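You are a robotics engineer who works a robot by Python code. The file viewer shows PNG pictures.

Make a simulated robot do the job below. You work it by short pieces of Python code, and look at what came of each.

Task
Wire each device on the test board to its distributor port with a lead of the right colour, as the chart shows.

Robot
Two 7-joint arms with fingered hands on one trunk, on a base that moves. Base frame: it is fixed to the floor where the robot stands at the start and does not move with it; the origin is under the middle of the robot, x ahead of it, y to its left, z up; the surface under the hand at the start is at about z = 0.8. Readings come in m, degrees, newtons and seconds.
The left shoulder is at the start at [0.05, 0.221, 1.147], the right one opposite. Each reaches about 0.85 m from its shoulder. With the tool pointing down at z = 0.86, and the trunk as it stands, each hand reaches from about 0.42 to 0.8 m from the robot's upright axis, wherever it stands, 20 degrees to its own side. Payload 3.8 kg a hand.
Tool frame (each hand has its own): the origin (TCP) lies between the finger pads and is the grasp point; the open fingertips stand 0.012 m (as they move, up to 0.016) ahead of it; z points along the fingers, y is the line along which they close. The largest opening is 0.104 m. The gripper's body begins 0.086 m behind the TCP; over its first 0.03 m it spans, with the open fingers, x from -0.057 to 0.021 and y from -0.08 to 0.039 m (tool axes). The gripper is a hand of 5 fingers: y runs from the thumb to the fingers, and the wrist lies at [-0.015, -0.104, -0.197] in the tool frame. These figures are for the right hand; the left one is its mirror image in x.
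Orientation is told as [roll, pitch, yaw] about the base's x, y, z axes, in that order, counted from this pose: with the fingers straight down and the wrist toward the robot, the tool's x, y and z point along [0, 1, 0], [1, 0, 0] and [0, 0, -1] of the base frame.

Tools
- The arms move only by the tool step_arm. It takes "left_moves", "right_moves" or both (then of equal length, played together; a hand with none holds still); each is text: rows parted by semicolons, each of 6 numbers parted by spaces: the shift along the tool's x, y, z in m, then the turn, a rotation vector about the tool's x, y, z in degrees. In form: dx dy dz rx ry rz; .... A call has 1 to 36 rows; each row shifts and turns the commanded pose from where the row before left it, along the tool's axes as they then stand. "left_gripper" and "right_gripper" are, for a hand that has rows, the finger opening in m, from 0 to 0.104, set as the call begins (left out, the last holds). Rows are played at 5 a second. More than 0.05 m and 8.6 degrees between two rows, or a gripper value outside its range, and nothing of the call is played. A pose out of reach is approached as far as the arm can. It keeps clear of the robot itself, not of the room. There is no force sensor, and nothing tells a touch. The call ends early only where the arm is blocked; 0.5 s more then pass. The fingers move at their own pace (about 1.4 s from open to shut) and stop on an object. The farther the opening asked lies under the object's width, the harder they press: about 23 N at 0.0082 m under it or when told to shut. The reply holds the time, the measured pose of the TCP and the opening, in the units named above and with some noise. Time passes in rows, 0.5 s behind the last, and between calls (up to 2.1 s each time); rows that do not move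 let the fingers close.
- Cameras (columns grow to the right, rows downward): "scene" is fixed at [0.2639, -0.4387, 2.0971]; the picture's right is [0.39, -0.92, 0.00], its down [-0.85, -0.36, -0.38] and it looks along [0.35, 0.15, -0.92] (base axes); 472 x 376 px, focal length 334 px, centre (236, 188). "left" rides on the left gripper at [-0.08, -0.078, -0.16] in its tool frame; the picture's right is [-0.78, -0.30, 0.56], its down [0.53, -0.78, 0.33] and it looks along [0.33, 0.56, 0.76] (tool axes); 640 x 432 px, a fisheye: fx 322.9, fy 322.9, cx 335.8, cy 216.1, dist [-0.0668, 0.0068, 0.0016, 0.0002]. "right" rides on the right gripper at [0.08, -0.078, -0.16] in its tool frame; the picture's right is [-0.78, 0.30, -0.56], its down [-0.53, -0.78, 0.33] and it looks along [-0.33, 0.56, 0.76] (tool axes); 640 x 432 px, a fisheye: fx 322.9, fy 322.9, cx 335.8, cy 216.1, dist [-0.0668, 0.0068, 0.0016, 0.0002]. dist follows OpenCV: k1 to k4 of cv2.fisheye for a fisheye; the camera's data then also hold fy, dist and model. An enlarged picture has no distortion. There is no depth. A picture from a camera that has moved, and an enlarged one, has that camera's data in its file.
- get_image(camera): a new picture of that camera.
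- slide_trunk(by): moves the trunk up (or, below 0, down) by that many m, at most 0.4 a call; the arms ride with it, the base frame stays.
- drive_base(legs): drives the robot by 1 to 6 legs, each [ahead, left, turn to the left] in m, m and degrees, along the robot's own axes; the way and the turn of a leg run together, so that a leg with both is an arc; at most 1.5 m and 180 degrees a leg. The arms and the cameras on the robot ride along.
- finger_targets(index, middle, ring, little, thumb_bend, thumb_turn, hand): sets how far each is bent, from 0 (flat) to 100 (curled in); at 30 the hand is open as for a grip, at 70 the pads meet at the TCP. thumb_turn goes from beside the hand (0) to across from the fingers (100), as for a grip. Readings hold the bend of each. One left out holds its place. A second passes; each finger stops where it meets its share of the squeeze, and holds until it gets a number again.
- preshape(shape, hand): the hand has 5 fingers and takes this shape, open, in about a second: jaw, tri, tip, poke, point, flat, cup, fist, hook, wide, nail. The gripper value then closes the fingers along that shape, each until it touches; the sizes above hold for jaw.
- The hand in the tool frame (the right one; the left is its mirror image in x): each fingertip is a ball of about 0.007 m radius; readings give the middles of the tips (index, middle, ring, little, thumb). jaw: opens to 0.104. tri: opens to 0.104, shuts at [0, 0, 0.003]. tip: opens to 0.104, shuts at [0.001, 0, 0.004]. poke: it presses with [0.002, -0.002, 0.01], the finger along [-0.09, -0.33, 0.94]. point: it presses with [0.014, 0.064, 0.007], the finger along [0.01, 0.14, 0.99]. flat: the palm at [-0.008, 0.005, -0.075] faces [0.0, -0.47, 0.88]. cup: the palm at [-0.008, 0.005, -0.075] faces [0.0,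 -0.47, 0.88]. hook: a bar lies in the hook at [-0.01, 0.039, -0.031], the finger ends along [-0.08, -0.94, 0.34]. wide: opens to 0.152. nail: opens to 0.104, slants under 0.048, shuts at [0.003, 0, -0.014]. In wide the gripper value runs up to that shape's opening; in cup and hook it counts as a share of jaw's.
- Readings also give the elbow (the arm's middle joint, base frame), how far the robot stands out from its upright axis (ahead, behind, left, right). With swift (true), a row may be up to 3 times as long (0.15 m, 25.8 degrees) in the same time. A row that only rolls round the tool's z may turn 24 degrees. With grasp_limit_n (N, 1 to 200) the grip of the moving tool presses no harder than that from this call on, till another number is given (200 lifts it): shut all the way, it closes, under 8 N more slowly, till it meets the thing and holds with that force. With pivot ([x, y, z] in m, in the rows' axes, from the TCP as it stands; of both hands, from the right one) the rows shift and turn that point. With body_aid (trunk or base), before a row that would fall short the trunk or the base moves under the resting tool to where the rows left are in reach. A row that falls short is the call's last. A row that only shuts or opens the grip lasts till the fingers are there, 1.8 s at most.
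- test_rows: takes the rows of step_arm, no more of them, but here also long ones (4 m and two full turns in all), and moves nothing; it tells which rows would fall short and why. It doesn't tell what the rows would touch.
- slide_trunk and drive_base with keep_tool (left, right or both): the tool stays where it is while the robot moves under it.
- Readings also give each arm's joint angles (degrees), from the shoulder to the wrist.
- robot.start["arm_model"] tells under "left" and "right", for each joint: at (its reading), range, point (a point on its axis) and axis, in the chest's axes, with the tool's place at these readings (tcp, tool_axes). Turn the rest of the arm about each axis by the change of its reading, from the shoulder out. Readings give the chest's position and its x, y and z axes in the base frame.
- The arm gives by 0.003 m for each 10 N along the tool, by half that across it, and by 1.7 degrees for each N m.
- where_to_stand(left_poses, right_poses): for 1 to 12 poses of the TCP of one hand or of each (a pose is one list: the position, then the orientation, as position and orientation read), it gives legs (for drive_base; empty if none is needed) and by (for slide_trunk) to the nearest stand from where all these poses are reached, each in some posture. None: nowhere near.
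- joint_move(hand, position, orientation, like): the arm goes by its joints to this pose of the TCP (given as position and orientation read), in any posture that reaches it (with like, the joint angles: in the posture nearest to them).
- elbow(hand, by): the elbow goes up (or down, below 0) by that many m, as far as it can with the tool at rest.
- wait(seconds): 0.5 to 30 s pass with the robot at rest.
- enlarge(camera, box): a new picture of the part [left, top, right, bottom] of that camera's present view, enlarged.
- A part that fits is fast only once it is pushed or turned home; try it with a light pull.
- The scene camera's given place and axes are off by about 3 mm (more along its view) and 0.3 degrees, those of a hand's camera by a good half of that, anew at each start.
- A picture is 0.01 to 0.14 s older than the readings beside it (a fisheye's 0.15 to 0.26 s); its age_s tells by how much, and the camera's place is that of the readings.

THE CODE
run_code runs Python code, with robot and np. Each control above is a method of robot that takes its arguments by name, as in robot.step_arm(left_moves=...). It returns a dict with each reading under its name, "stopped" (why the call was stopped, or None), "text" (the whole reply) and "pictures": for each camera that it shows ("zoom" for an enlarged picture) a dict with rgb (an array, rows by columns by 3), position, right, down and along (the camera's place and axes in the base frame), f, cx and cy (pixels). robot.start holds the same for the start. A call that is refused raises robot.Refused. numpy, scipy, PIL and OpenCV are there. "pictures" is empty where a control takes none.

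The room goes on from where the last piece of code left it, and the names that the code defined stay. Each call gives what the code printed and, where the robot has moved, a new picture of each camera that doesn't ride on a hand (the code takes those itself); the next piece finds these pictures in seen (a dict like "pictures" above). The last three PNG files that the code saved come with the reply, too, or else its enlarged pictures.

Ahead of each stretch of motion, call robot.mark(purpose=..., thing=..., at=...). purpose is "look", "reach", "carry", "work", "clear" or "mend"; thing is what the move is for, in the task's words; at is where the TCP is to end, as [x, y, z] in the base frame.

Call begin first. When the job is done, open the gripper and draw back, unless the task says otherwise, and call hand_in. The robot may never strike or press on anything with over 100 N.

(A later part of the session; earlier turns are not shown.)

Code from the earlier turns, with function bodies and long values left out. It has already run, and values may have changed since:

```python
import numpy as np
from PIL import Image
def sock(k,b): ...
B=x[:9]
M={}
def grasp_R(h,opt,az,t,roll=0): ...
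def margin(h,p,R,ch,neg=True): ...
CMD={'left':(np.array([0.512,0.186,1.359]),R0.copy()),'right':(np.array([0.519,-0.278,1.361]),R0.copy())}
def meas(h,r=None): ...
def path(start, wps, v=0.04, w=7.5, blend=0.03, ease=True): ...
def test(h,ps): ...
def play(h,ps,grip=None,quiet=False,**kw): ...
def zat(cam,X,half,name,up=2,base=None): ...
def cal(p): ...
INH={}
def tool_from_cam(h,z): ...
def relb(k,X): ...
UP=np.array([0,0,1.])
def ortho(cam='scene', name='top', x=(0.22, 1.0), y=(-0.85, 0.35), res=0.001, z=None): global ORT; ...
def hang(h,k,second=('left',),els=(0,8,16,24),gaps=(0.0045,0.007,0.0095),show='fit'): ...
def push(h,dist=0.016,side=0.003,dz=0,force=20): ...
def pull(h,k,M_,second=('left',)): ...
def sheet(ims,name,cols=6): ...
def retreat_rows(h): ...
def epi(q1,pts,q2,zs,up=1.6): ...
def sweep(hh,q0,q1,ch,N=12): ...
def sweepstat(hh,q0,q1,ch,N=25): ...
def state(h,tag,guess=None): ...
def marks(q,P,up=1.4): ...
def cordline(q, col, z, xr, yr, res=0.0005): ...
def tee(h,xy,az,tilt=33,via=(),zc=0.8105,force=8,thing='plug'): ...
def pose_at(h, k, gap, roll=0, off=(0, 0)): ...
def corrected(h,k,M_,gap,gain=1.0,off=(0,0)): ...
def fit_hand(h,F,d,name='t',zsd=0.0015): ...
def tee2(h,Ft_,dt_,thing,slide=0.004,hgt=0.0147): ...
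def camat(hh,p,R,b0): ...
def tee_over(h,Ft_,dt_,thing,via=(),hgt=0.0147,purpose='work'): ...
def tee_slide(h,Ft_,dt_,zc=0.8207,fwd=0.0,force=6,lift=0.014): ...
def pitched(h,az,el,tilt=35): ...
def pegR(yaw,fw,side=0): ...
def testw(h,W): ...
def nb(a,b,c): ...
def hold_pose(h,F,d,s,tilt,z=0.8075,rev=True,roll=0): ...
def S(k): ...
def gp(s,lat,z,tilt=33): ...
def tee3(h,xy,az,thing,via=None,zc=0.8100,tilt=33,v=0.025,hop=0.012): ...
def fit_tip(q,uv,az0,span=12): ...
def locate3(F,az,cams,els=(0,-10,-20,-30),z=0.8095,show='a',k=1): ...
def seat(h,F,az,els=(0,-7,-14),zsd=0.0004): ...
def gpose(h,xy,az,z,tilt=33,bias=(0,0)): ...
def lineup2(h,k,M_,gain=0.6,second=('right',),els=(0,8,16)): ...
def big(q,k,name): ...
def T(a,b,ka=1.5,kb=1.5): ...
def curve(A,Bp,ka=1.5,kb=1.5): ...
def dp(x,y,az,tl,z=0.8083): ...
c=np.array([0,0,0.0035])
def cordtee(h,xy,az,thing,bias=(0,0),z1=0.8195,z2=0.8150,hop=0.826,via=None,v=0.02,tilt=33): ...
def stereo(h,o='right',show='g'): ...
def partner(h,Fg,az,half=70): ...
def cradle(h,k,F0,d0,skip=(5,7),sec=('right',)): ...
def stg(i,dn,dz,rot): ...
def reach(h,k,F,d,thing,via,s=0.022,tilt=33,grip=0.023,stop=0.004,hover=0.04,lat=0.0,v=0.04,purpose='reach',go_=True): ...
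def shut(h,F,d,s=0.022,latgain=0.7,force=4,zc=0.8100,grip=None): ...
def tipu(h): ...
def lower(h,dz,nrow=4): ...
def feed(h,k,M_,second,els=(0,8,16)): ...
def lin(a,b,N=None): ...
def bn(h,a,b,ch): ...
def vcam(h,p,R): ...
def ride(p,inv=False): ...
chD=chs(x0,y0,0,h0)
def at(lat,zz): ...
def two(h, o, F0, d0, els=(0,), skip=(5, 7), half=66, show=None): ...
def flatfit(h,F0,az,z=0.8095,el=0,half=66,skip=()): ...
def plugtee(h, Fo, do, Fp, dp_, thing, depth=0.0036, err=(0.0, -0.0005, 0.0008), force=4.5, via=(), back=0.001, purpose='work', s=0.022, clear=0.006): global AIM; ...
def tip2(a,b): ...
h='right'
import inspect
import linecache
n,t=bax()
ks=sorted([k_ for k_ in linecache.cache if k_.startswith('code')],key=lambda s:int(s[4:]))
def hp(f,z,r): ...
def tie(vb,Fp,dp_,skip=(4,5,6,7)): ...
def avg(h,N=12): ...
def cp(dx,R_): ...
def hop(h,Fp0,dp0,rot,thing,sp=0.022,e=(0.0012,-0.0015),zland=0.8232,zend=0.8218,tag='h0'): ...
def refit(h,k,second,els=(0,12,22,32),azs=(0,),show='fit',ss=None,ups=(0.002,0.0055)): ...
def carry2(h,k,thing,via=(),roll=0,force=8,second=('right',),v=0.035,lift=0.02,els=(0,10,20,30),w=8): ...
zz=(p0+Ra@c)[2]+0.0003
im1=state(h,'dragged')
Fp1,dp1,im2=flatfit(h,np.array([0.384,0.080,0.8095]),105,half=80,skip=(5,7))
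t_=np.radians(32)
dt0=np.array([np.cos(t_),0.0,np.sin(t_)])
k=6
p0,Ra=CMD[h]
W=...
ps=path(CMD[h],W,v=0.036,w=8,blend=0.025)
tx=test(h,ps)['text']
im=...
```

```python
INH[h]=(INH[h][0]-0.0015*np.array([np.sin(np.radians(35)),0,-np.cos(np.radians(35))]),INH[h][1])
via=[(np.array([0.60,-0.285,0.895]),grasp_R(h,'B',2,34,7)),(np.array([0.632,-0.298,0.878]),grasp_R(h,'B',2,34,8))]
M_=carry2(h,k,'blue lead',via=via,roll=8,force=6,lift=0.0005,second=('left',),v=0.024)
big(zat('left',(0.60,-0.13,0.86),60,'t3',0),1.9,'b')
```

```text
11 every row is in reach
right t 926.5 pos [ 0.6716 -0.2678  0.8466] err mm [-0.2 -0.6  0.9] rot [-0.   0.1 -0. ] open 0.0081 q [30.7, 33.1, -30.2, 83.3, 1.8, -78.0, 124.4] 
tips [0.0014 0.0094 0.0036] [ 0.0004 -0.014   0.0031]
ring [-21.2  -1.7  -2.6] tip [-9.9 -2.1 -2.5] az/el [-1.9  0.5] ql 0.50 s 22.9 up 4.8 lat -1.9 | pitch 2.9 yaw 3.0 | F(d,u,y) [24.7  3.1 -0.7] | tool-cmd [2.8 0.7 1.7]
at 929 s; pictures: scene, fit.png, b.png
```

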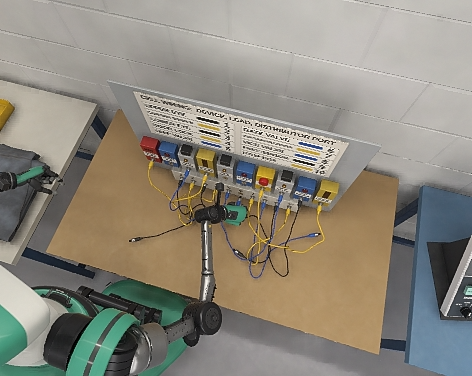

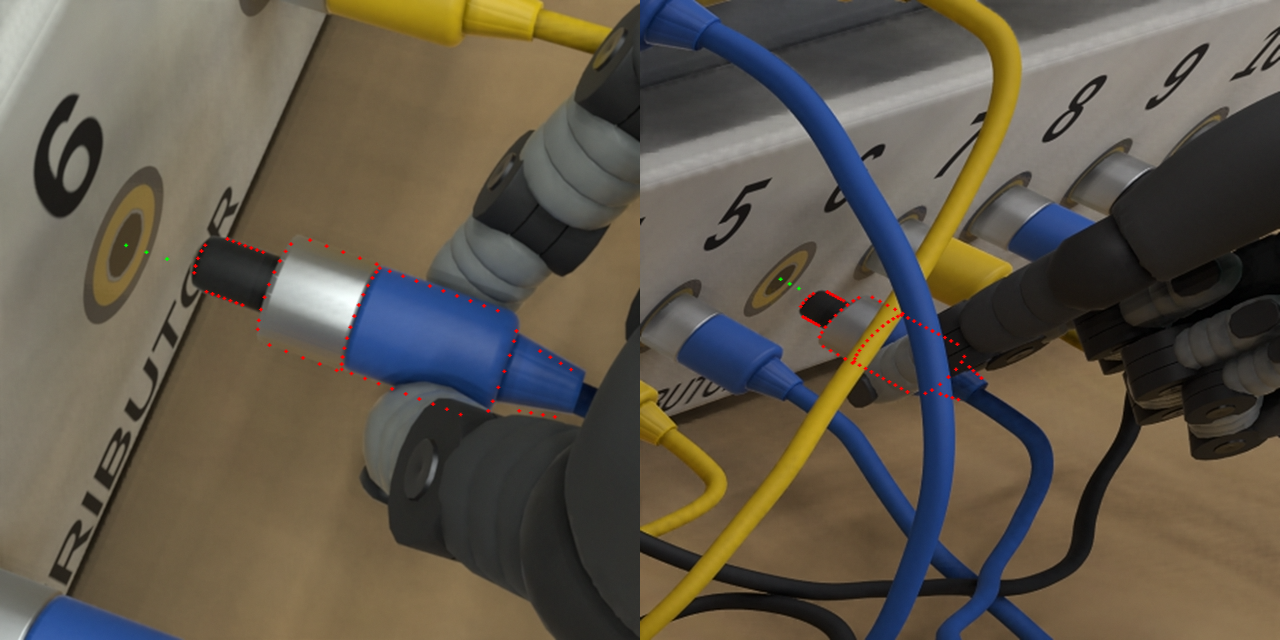

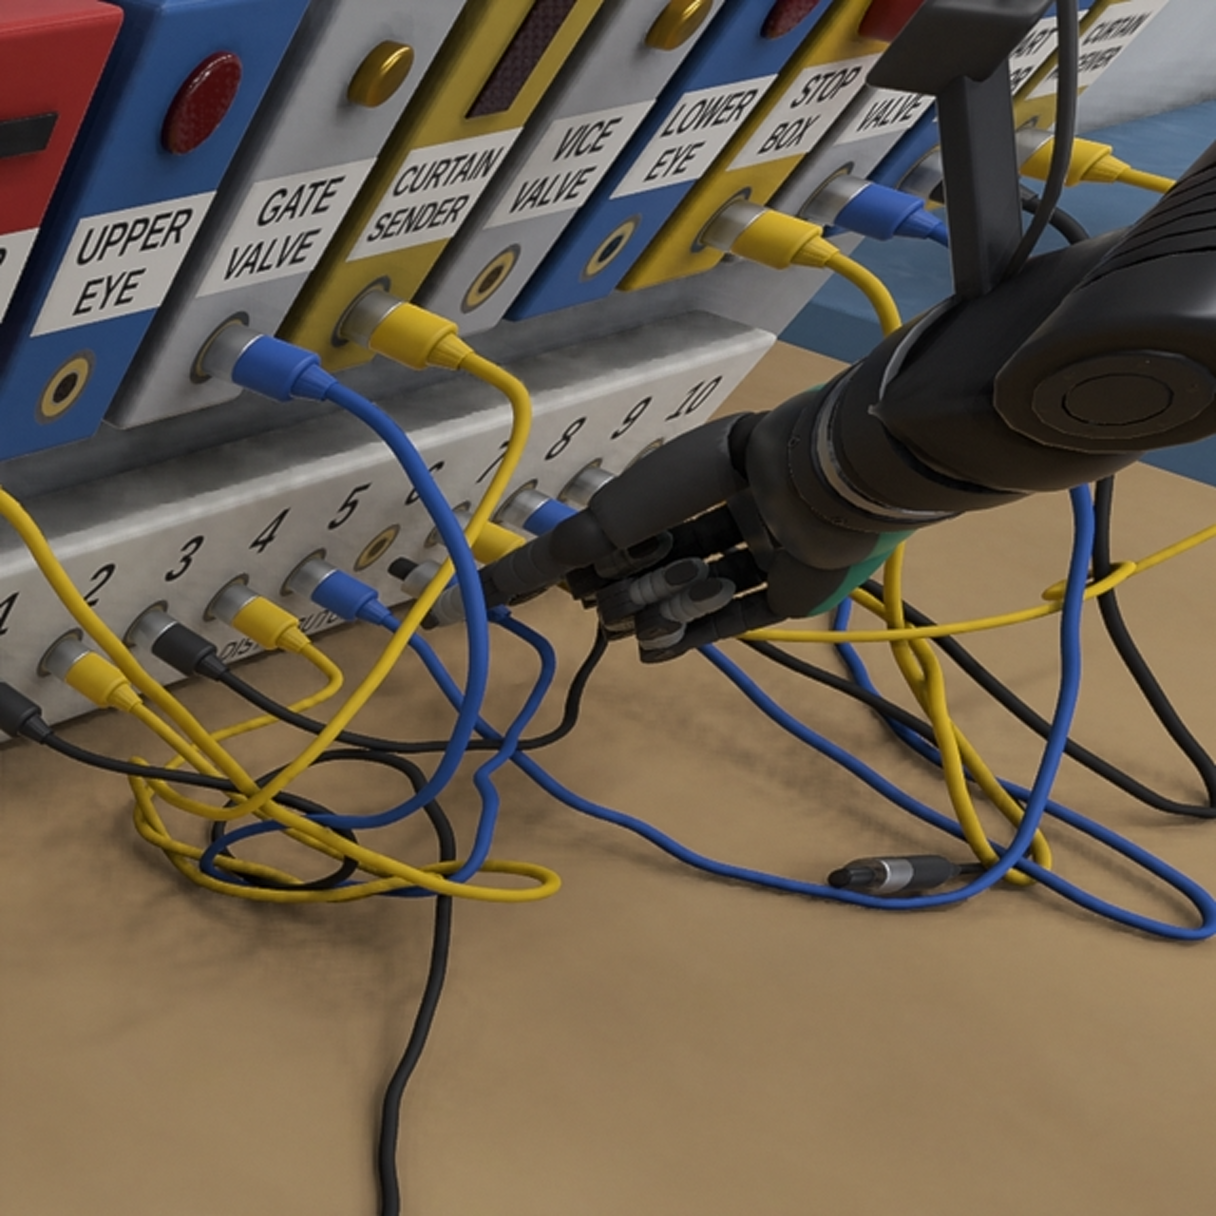

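```python
M_=feed(h,k,M_,('left',),els=(0,6))
if -9.8<relb(k,M_[0])[0]<-6.5:
    r=push(h,0.005,side=0.0015,dz=0.0008,force=6.5);print(np.array(r[h+'_fingertips'])[[0,4]])
    M_=hang(h,k,('left',),els=(0,),gaps=(.0045,.007))
```

```text
ring [-14.1  -1.3  -1.8] tip [-2.8 -1.6 -2.1] az/el [-1.3 -1.6] ql 0.55 s 23.2 up 5.1 lat -0.9 | pitch 1.0 yaw 3.7 | F(d,u,y) [25.2  2.6  0.6] | tool-cmd [2.2 0.5 0.6]
ring [-8.4 -0.5  0.7] az/el [ 2.3 -3.2] ql 0.62 s 21.5 up 6.2 lat -0.6 | pitch -1.0 yaw 0.3 | F(d,u,y) [23.6  3.  -0.5] | tool-cmd [ 1.5 -0.4  1.5]
right t 933.7 pos [ 0.69   -0.264   0.8504] err mm [-1.5 -2.6  0.4] rot [-0.1  0.4 -0.2] open 0.0092 q [34.1, 31.0, -30.7, 78.6, 1.9, -76.5, 122.0] 
[[ 0.0007  0.0099  0.0038]
 [ 0.0003 -0.0121  0.0019]]
ring [-6.1 -0.3  0.8] az/el [ 2.1 -4.7] ql 0.60 s 19.7 up 6.5 lat -0.3 | pitch -2.4 yaw 0.7 | F(d,u,y) [22.   2.9 -0. ] | tool-cmd [ 0.3 -0.9  1.1]
at 934 s; pictures: scene, fit.png
```

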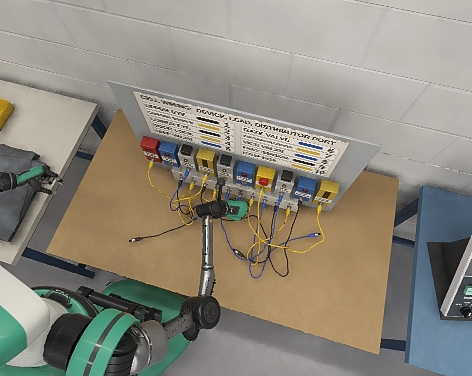

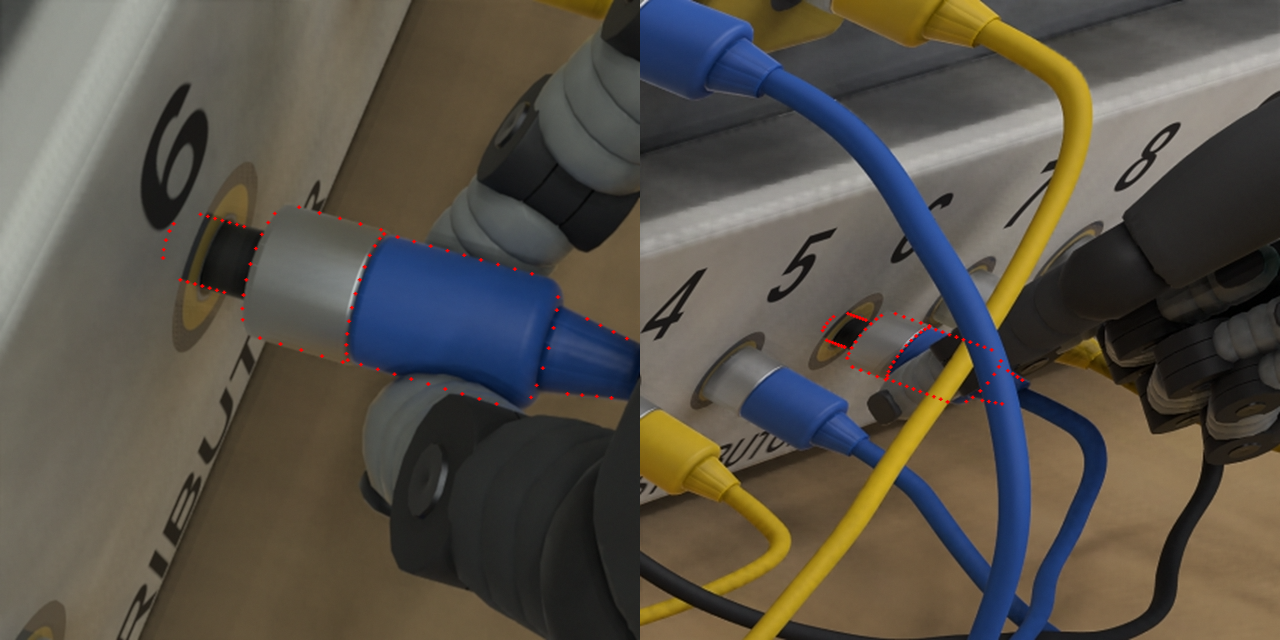

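```python
p1,R1=CMD[h]
play(h,[(p1+nb(1.5,0.5,-1.5),R1),(p1+nb(3.5,1,-2.0),R1),(p1+nb(3.5,1,-2.0),R1)],grip=0.0,grasp_limit_n=8,quiet=True)
ps=[p1+nb(0,0,-1.5),p1+nb(-3,-0.8,0.5),p1+nb(-4,-0.8,1.3)]
r=play(h,[(p,R1) for p in ps+[ps[-1]]*2],grip=0.0185);print(np.array(r[h+'_fingertips'])[[0,4]])
M_=hang(h,k,('left',),els=(0,6),gaps=(.0045,.007))
```

```text
right t 936.3 pos [ 0.6888 -0.2653  0.8531] err mm [ 1.1 -2.6  1.8] rot [-0.   0.1 -0.1] open 0.0211 q [34.1, 32.3, -31.5, 79.8, 2.8, -76.7, 122.9] 
[[ 0.001   0.0133  0.0031]
 [ 0.0014 -0.0174  0.0022]]
ring [-6.1 -0.   0.9] az/el [-0.1 -3.9] ql 0.58 s 21.2 up 3.9 lat -2.1 | pitch -1.5 yaw 2.8 | F(d,u,y) [23.4  0.5 -1. ] | tool-cmd [ 3.1 -1.2  2. ]
at 936 s; pictures: scene, fit.png
```

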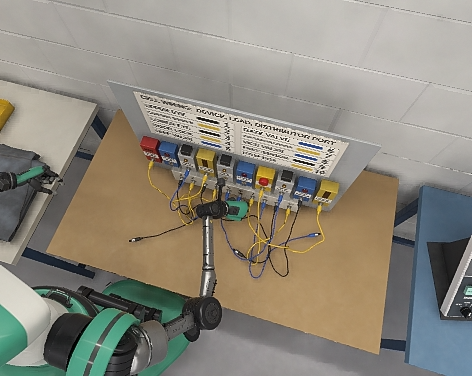

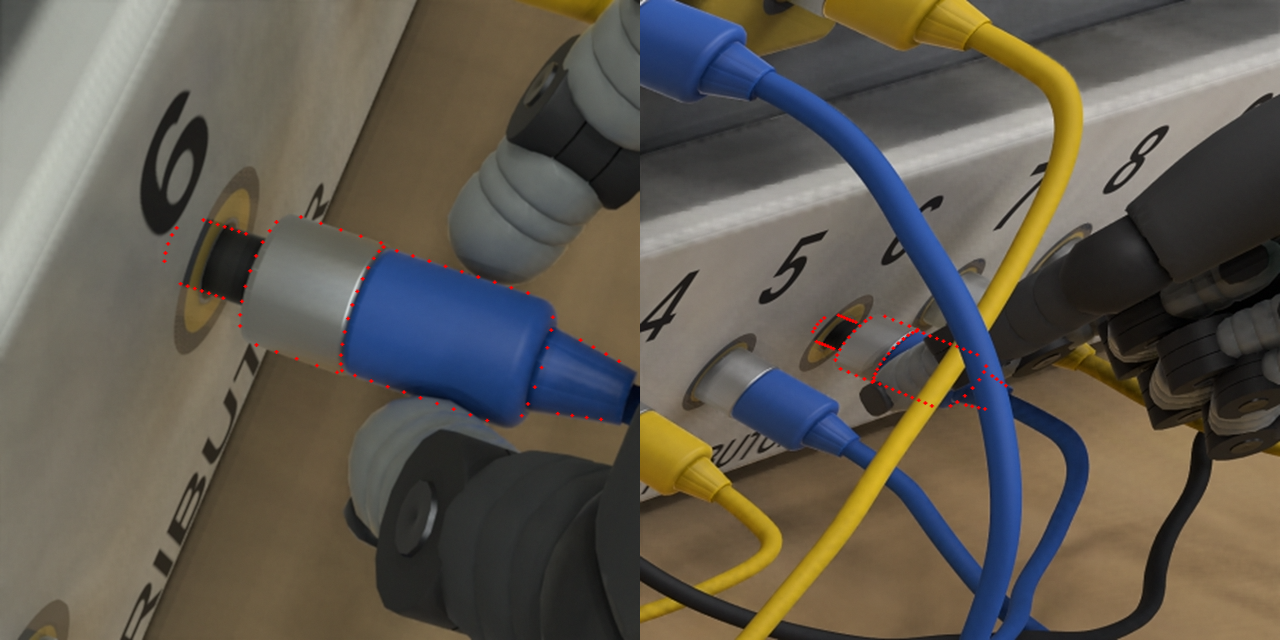

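```python
p1,R1=CMD[h];p2=p1+nb(-1.2,0.5,1.2)
play(h,[(p2,R1)]*3,grip=0.0,grasp_limit_n=12,quiet=True)
r=push(h,0.016,side=0.004,dz=-0.0012,force=20);print(np.array(r[h+'_fingertips'])[[0,4]])
M_=hang(h,k,('left',),els=(0,),gaps=(0,.002,.0045))
```

```text
right t 938.7 pos [ 0.696  -0.2621  0.8504] err mm [-5.8 -5.7 -0.9] rot [-0.1  0.4 -0.5] open 0.0094 q [36.1, 30.4, -32.0, 76.4, 2.1, -76.2, 122.4] 
[[ 0.0012  0.0086  0.0033]
 [-0.0007 -0.0138  0.0017]]
ring [ 0.2 -0.1 -0.5] az/el [-2.7 -1.6] ql 0.36 s 20.2 up 3.9 lat -1.2 | pitch 1.5 yaw 4.8 | F(d,u,y) [22.1  1.6  0.5] | tool-cmd [-4.3 -4.  -0.1]
at 939 s; pictures: scene, fit.png
```

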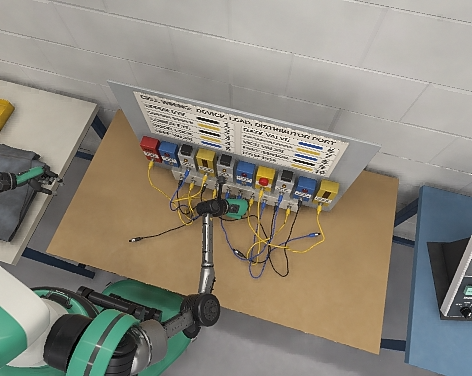

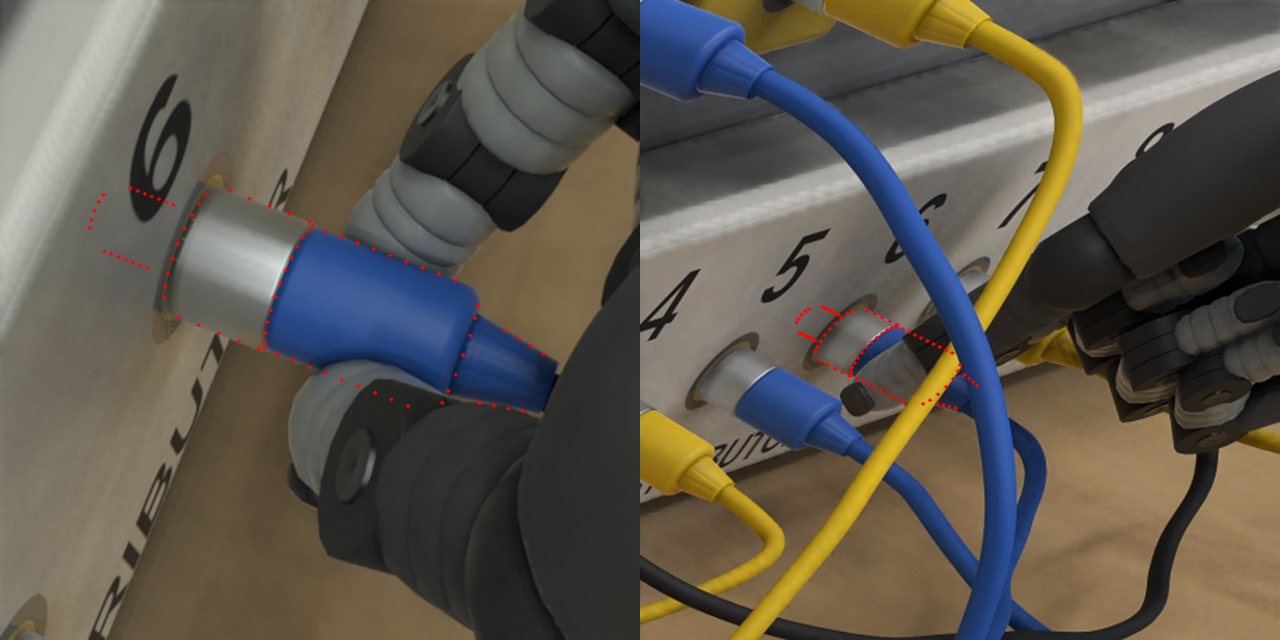

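```python
M_=pull(h,k,M_,('left',))
ortho('scene','top',x=(0.28,0.8),y=(-0.7,0.2),res=0.0007);big(zat('left',(0.56,-0.2,0.84),85,'t3',0),2.0,'b')
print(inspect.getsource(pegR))
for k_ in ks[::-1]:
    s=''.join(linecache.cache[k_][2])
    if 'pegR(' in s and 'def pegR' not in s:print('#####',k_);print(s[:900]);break
```

```text
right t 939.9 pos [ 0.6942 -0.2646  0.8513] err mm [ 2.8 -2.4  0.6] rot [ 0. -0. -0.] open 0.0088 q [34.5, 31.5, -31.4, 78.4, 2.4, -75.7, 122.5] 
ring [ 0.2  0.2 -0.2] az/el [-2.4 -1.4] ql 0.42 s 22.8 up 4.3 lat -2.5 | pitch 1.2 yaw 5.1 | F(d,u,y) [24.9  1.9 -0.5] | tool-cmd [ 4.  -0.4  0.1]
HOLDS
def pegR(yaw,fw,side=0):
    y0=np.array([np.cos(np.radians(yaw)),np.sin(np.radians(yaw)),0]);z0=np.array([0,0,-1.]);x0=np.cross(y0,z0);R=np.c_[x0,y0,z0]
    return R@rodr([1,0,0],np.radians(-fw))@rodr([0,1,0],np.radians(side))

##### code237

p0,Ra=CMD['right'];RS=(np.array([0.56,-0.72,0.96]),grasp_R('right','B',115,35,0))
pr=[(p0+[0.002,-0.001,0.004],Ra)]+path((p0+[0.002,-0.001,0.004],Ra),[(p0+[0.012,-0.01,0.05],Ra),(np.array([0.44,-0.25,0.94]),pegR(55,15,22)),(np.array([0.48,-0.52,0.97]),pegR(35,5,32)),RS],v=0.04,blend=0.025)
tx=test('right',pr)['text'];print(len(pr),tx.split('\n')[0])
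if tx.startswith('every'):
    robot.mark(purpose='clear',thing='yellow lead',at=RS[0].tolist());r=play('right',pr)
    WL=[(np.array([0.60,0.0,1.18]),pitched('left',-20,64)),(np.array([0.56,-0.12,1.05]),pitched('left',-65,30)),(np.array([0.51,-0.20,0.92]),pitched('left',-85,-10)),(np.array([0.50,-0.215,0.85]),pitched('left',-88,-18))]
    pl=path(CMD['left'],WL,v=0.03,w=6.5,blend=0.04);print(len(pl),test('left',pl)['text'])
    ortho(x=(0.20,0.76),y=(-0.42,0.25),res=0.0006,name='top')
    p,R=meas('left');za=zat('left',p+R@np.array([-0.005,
at 940 s; pictures: scene, a.png, top.png, b.png
```

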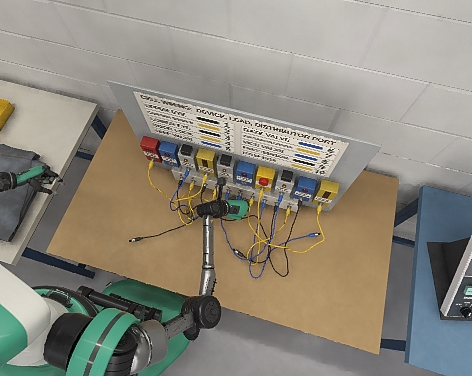

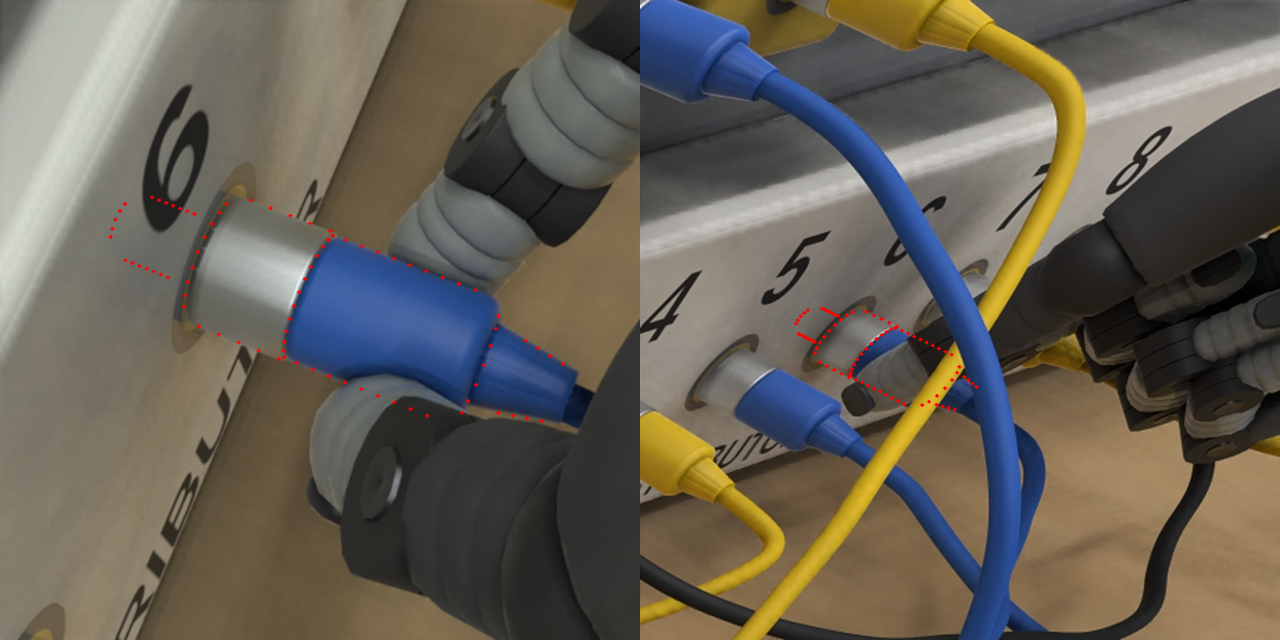

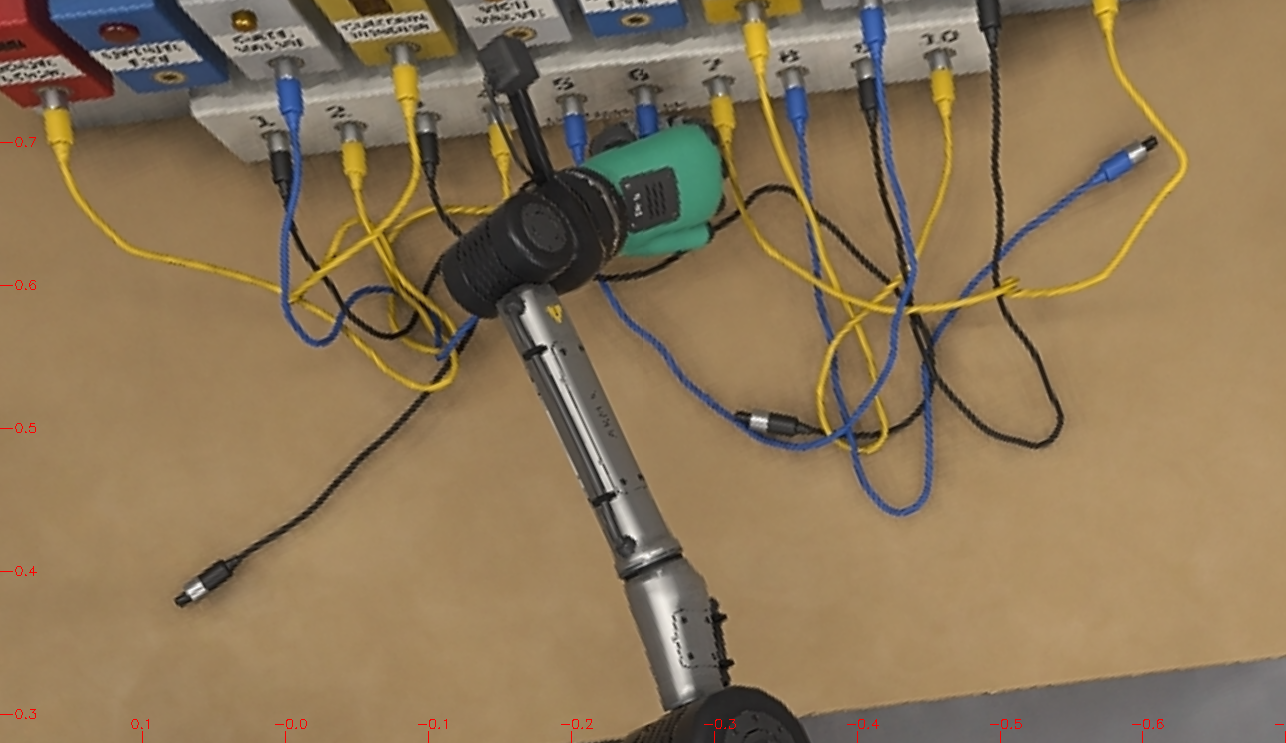

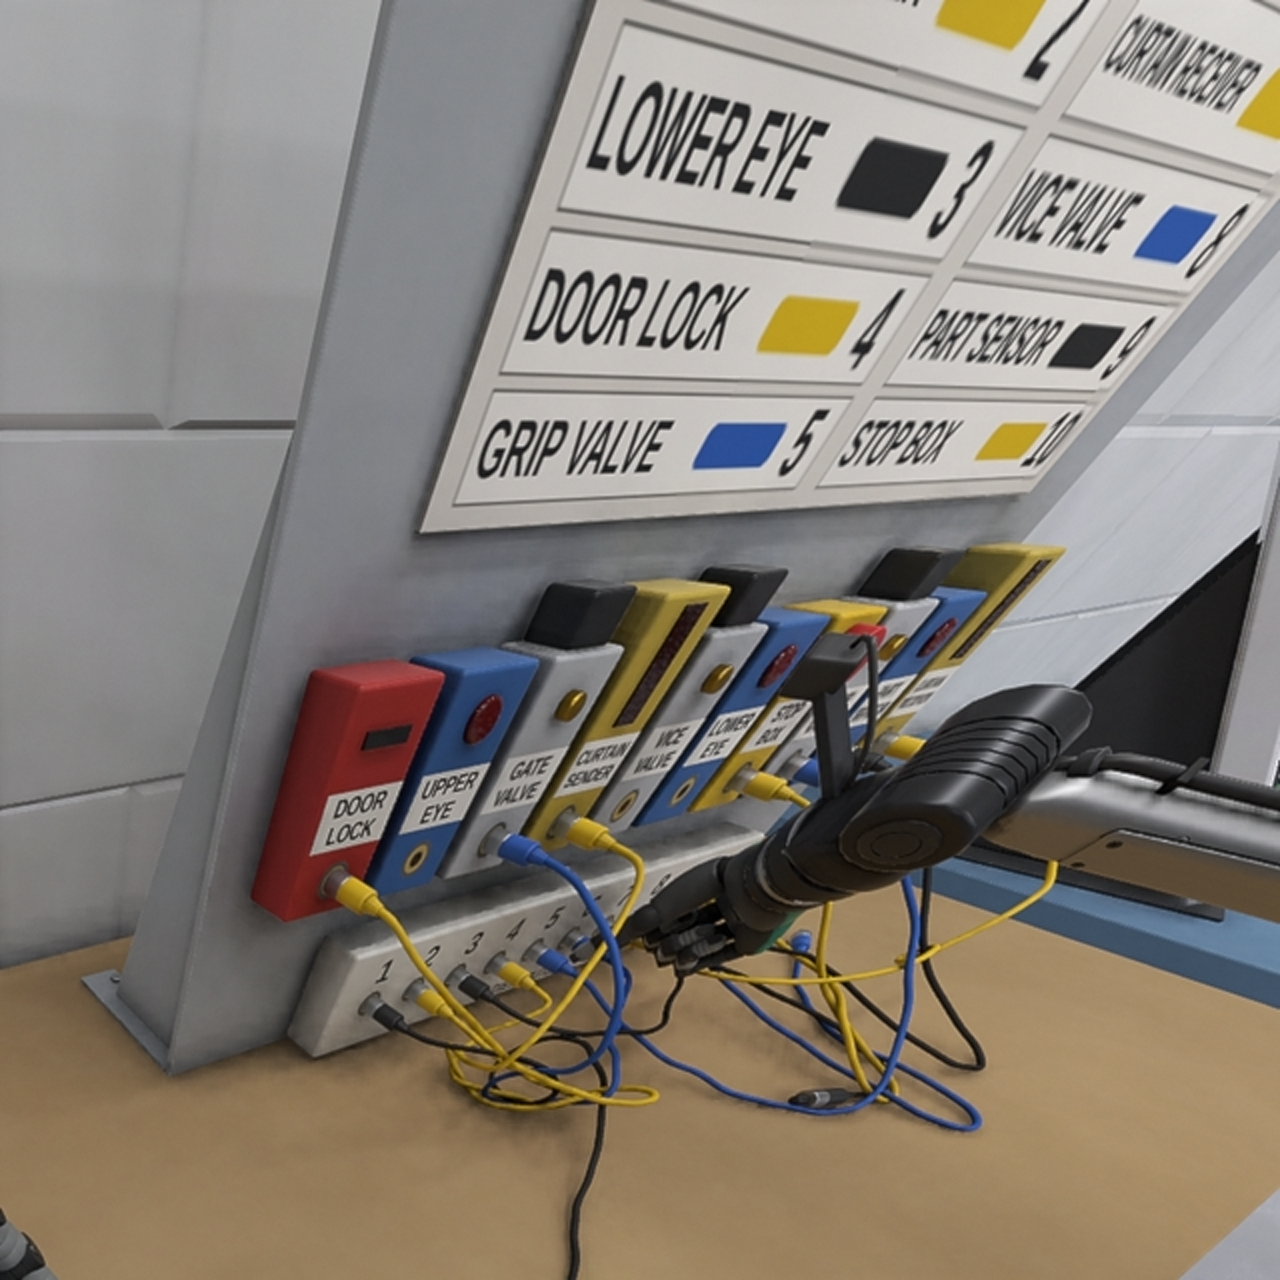

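```python
ks=sorted([k_ for k_ in linecache.cache if k_.startswith('code')],key=lambda s:int(s[4:]))
cnt=0
for k_ in ks:
    s=''.join(linecache.cache[k_][2])
    if 'pegR(' in s and 'robot.mark' in s and 'getsource' not in s and cnt<4 and int(k_[4:])>225:print('#####',k_);print(s[:1000]);cnt+=1
print(M['right']['rng'])
for p_ in((0.43,-0.42),(0.40,-0.37)):
    print(p_,[(a,np.round(margin('right',np.array([*p_,0.81]),grasp_R('right','B',a,31,0),chD,False)[1]).astype(int).tolist()) for a in(-50,-35,-15,10,50)])
```

```text
##### code228

Rp=pegR(50,20,15);pg=np.array([0.508,-0.093,0.8075])-Rp@thumb-BIAS['right']
ps=path(CMD['right'],[(np.array([0.49,-0.42,0.97]),pegR(40,15,28)),(pg+[-0.035,-0.035,0.07],Rp),(pg+[-0.010,-0.007,0.025],Rp)],v=0.04,blend=0.03)
robot.mark(purpose='reach',thing='rear loop of the yellow lead, to hold it back',at=pg.tolist())
r=play('right',ps,grip=0.0,grasp_limit_n=10);print(r['right_fingertips'],r['left_position'],r['chest position'])
q,_=snap('right','l')
p,R=meas('right');f=np.array(r['right_fingertips']);print([np.round(p+R@x,4) for x in f])
za=zat('scene',C,30,'a',0);qa=cal(za);Image.fromarray(marks(qa,[[0.508,-0.093,0.803],[0.497,-0.1,0.805]],2.2)).save('a.png')
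zb=cal(zat('right',np.array([0.508,-0.093,0.81]),70,'b',0));Image.fromarray(marks(zb,[[0.508,-0.093,0.803],[0.497,-0.1,0.805]],1.3)).save('b.png')

##### code232

p0,_=CMD['right'];p1=np.array([0.398,-0.048,p0[2]])
pr=path(CMD['right'],[(p1,pegR(45,20,12))],v=0.018,w=5);tx=test('right',pr)['text'];print(len(pr),tx)
if tx.startswith('every'):
    robot.mark(purpose='work',thing='yellow lead, drawn off the blue cord',at=p1.tolist())
    r=play2([CMD['left']],pr,gl=0.0,gr=0.0,grasp_limit_n=6)
    im=state('left','up');q,_=snap('right','l')
    z2=zat('scene',np.array([0.50,-0.08,0.84]),60,'b',0);Image.fromarray(cv2.resize(z2['rgb'],None,fx=2.2,fy=2.2,interpolation=cv2.INTER_CUBIC)).save('a.png')

##### code234

p1=np.array([0.385,-0.085,p0[2]]);pr=path(CMD['right'],[(p1,pegR(65,20,15))],v=0.018,w=5)
robot.mark(purpose='work',thing='yellow lead, drawn off the blue cord',at=p1.tolist())
r=play2([CMD['left']],pr,gl=0.0,gr=0.0,grasp_limit_n=6)
im=state('left','up');q,_=snap('right','l')
z2=zat('scene',np.array([0.48,-0.08,0.84]),62,'b',0);Image.fromarray(cv2.resize(z2['rgb'],None,fx=2.2,fy=2.2,interpolation=cv2.INTER_CUBIC)).save('a.png')

##### code237

p0,Ra=CMD['right'];RS=(np.array([0.56,-0.72,0.96]),grasp_R('right','B',115,35,0))
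pr=[(p0+[0.002,-0.001,0.004],Ra)]+path((p0+[0.002,-0.001,0.004],Ra),[(p0+[0.012,-0.01,0.05],Ra),(np.array([0.44,-0.25,0.94]),pegR(55,15,22)),(np.array([0.48,-0.52,0.97]),pegR(35,5,32)),RS],v=0.04,blend=0.025)
tx=test('right',pr)['text'];print(len(pr),tx.split('\n')[0])
if tx.startswith('every'):
    robot.mark(purpose='clear',thing='yellow lead',at=RS[0].tolist());r=play('right',pr)
    WL=[(np.array([0.60,0.0,1.18]),pitched('left',-20,64)),(np.array([0.56,-0.12,1.05]),pitched('left',-65,30)),(np.array([0.51,-0.20,0.92]),pitched('left',-85,-10)),(np.array([0.50,-0.215,0.85]),pitched('left',-88,-18))]
    pl=path(CMD['left'],WL,v=0.03,w=6.5,blend=0.04);print(len(pl),test('left',pl)['text'])
    ortho(x=(0.20,0.76),y=(-0.42,0.25),res=0.0006,name='top')
    p,R=meas('left');za=zat('left',p+R@np.array([-0.005,0,-0.01]),100,'a',0);save(za,'a.png')

[[ -66.  170.]
 [ -23.  147.]
 [-147.  147.]
 [   2.  144.]
 [-164.  164.]
 [-115.  115.]
 [-172.  172.]]
(0.43, -0.42) [(-50, [83, 64, -123, 101, -123, 94, 27]), (-35, [-5, 0, 16, 109, -43, -90, 121]), (-15, [-22, 34, 4, 117, -15, -88, 134]), (10, [-42, 54, 10, 120, -4, -64, 136]), (50, [-32, 21, 35, 111, 46, -43, 29])]
(0.4, -0.37) [(-50, [85, 60, -127, 109, 60, -97, -143]), (-35, [-12, -1, 8, 116, -46, -95, 126]), (-15, [-25, 35, -4, 123, -18, -94, 141]), (10, [-44, 68, -1, 128, -7, -73, 155]), (50, [-42, 21, 30, 121, 37, -38, 42])]
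at 940 s; pictures: none, as the robot has not moved
```

```python
pre,wp=retreat_rows(h);pre=[(p+0.002*n,R) for p,R in pre]
pg,Rg=dp(0.490,-0.4502,2,28,0.8075);pg=pg-np.array([0.001,-0.0012,0])
W=[wp,(np.array([0.57,-0.285,0.925]),grasp_R(h,'B',8,32,3)),(np.array([0.465,-0.37,0.895]),grasp_R(h,'B',4,29,0)),(pg+np.array([-0.02,0.003,0.045]),Rg),(pg+0.016*UP,Rg)]
ps=pre+path(pre[-1],W,v=0.04,blend=0.025);tx=test(h,ps)['text'];print(len(ps),tx.split('\n')[0] if tx.startswith('every') else tx)
if tx.startswith('every'):
    robot.mark(purpose='clear',thing='plug in port 6',at=wp[0].tolist());play(h,ps[:2],grip=0.023,quiet=True);play(h,ps[2:5],quiet=True)
    robot.mark(purpose='reach',thing='cord of the blue lead from port 8',at=pg.tolist())
    r=play(h,ps[5:]+[ps[-1]]*2,grip=0.010);print(np.array(r[h+'_fingertips'])[[0,4]])
    z=zat(h,(0.50,-0.448,0.81),85,'g0',0);q=cal(z);pc,Rc=tool_from_cam(h,z);G=pc+Rc@c;print(G)
    Image.fromarray(marks(q,[[G[0],G[1],0.805],[G[0]+0.02,G[1],0.805]],1.6)).save('g.png');big(zat('left',(0.50,-0.44,0.82),22,'t3',0),1.6,'b')
```

```text
13 every row is in reach
right t 944.2 pos [ 0.4873 -0.4507  0.8267] err mm [-0.1 -1.6  0.1] rot [ 0.1 -0.2 -0.3] open 0.0108 q [-19.9, 65.5, -4.3, 109.8, 9.8, -72.3, 139.2] 
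[[ 0.0009  0.0124  0.0037]
 [ 0.0002 -0.0136  0.0032]]
[ 0.49   -0.4518  0.8228]
at 944 s; pictures: scene, g.png, b.png
```

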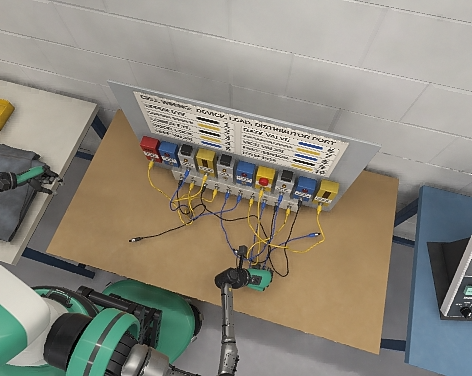

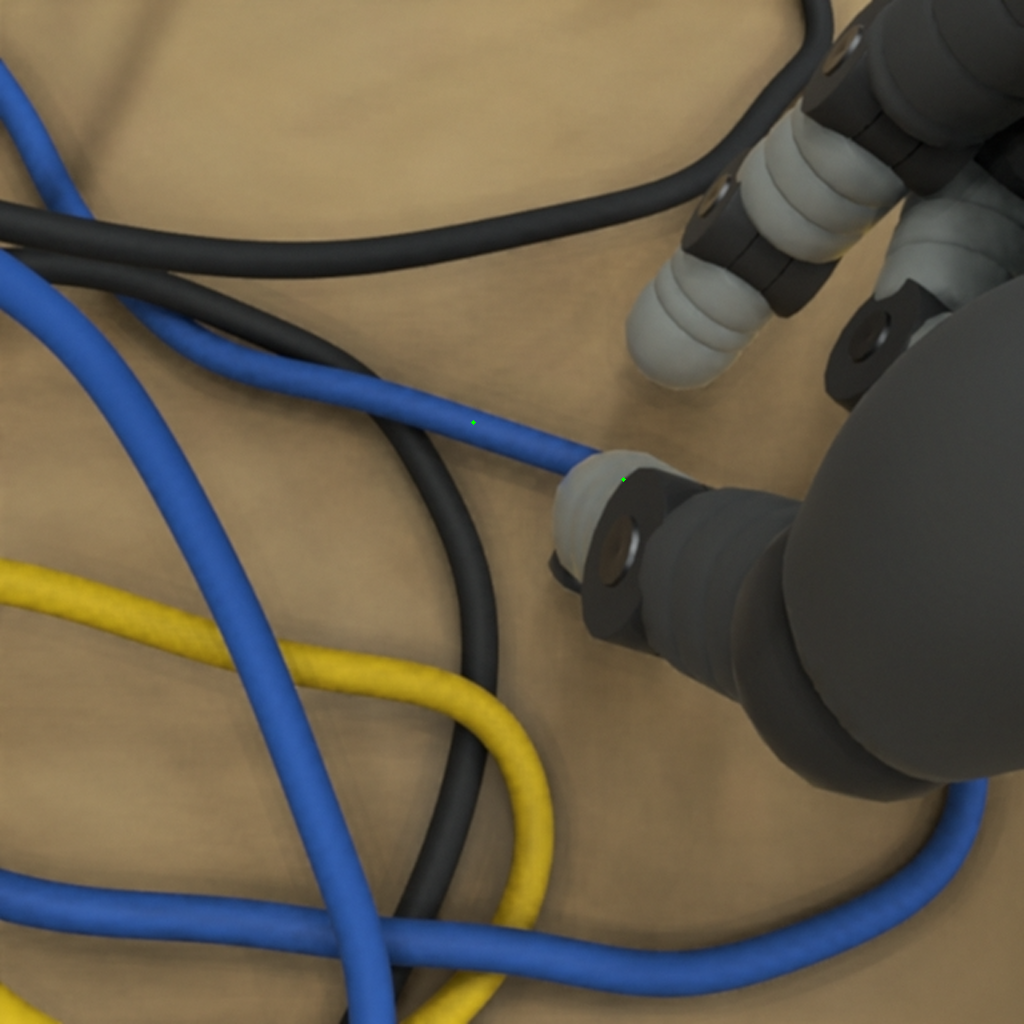

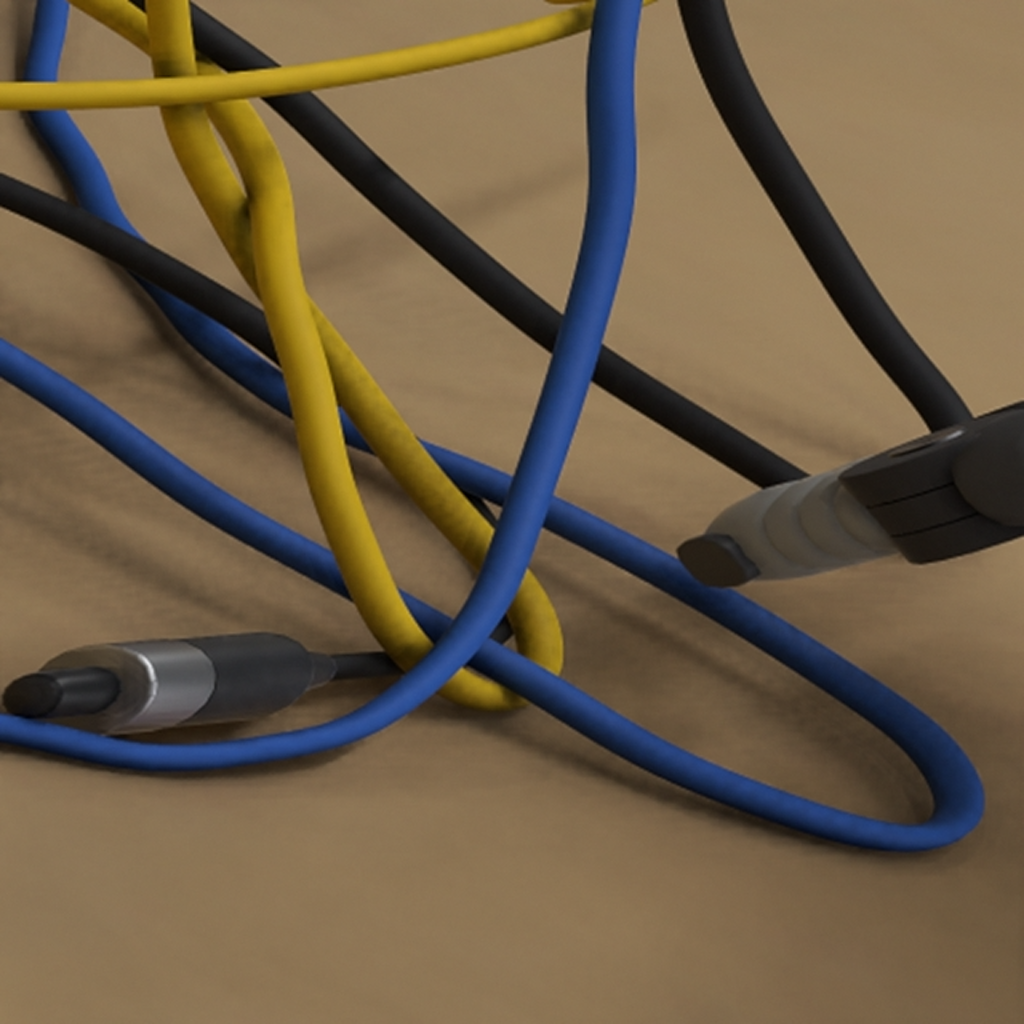

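```python
p0,Ra=CMD[h];p1=np.r_[p0[0]+0.001,p0[1]+0.0005,0.8102]
play(h,[(0.5*(p0+p1),Ra),(p1,Ra)],quiet=True);r=play(h,[(p1,Ra)]*3,grip=0.0,grasp_limit_n=7);print(np.array(r[h+'_fingertips'])[[0,4]])
za=zat(h,(0.495,-0.449,0.808),50,'t3',0)
p2=np.array([0.388,-0.415,0.8104]);R2=grasp_R(h,'B',-10,28,0);ps=path(CMD[h],[(np.array([0.44,-0.44,0.8104]),grasp_R(h,'B',-3,28,0)),(p2,R2)],v=0.017,w=5);tx=test(h,ps)['text'];print(len(ps),tx.split('\n')[0])
if tx.startswith('every'):
    robot.mark(purpose='work',thing='blue lead from port 8, drawn back out of the tangle',at=p2.tolist())
    r=play(h,ps+[ps[-1]]*2);print(np.array(r[h+'_fingertips'])[[0,4]])
    sheet([za['rgb'],zat(h,meas(h)[0]+[0.008,0,0],50,'t4',0)['rgb']],'g',2);ortho('scene','top',x=(0.3,0.76),y=(-0.66,-0.22),res=0.00045);big(zat(h,(0.52,-0.44,0.81),100,'t3',0),1.8,'b')
```

```text
right t 946.5 pos [ 0.4905 -0.4493  0.8122] err mm [ 2.1 -0.7  2. ] rot [ 0.1 -0.3 -0.1] open 0.0002 q [-17.3, 63.2, -7.1, 107.7, 7.7, -71.3, 138.9] 
[[ 0.0008  0.0063  0.0047]
 [ 0.0009 -0.0079  0.0047]]
8 every row is in reach
right t 948.6 pos [ 0.3915 -0.417   0.8131] err mm [ 3.5 -2.   2.7] rot [ 0.  -0.5 -0.1] open 0.0002 q [-35.5, 57.6, 1.4, 123.6, 0.0, -86.4, 151.7] 
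[[ 0.0008  0.0063  0.0047]
 [ 0.0011 -0.007   0.0051]]
at 949 s; pictures: scene, g.png, top.png, b.png
```

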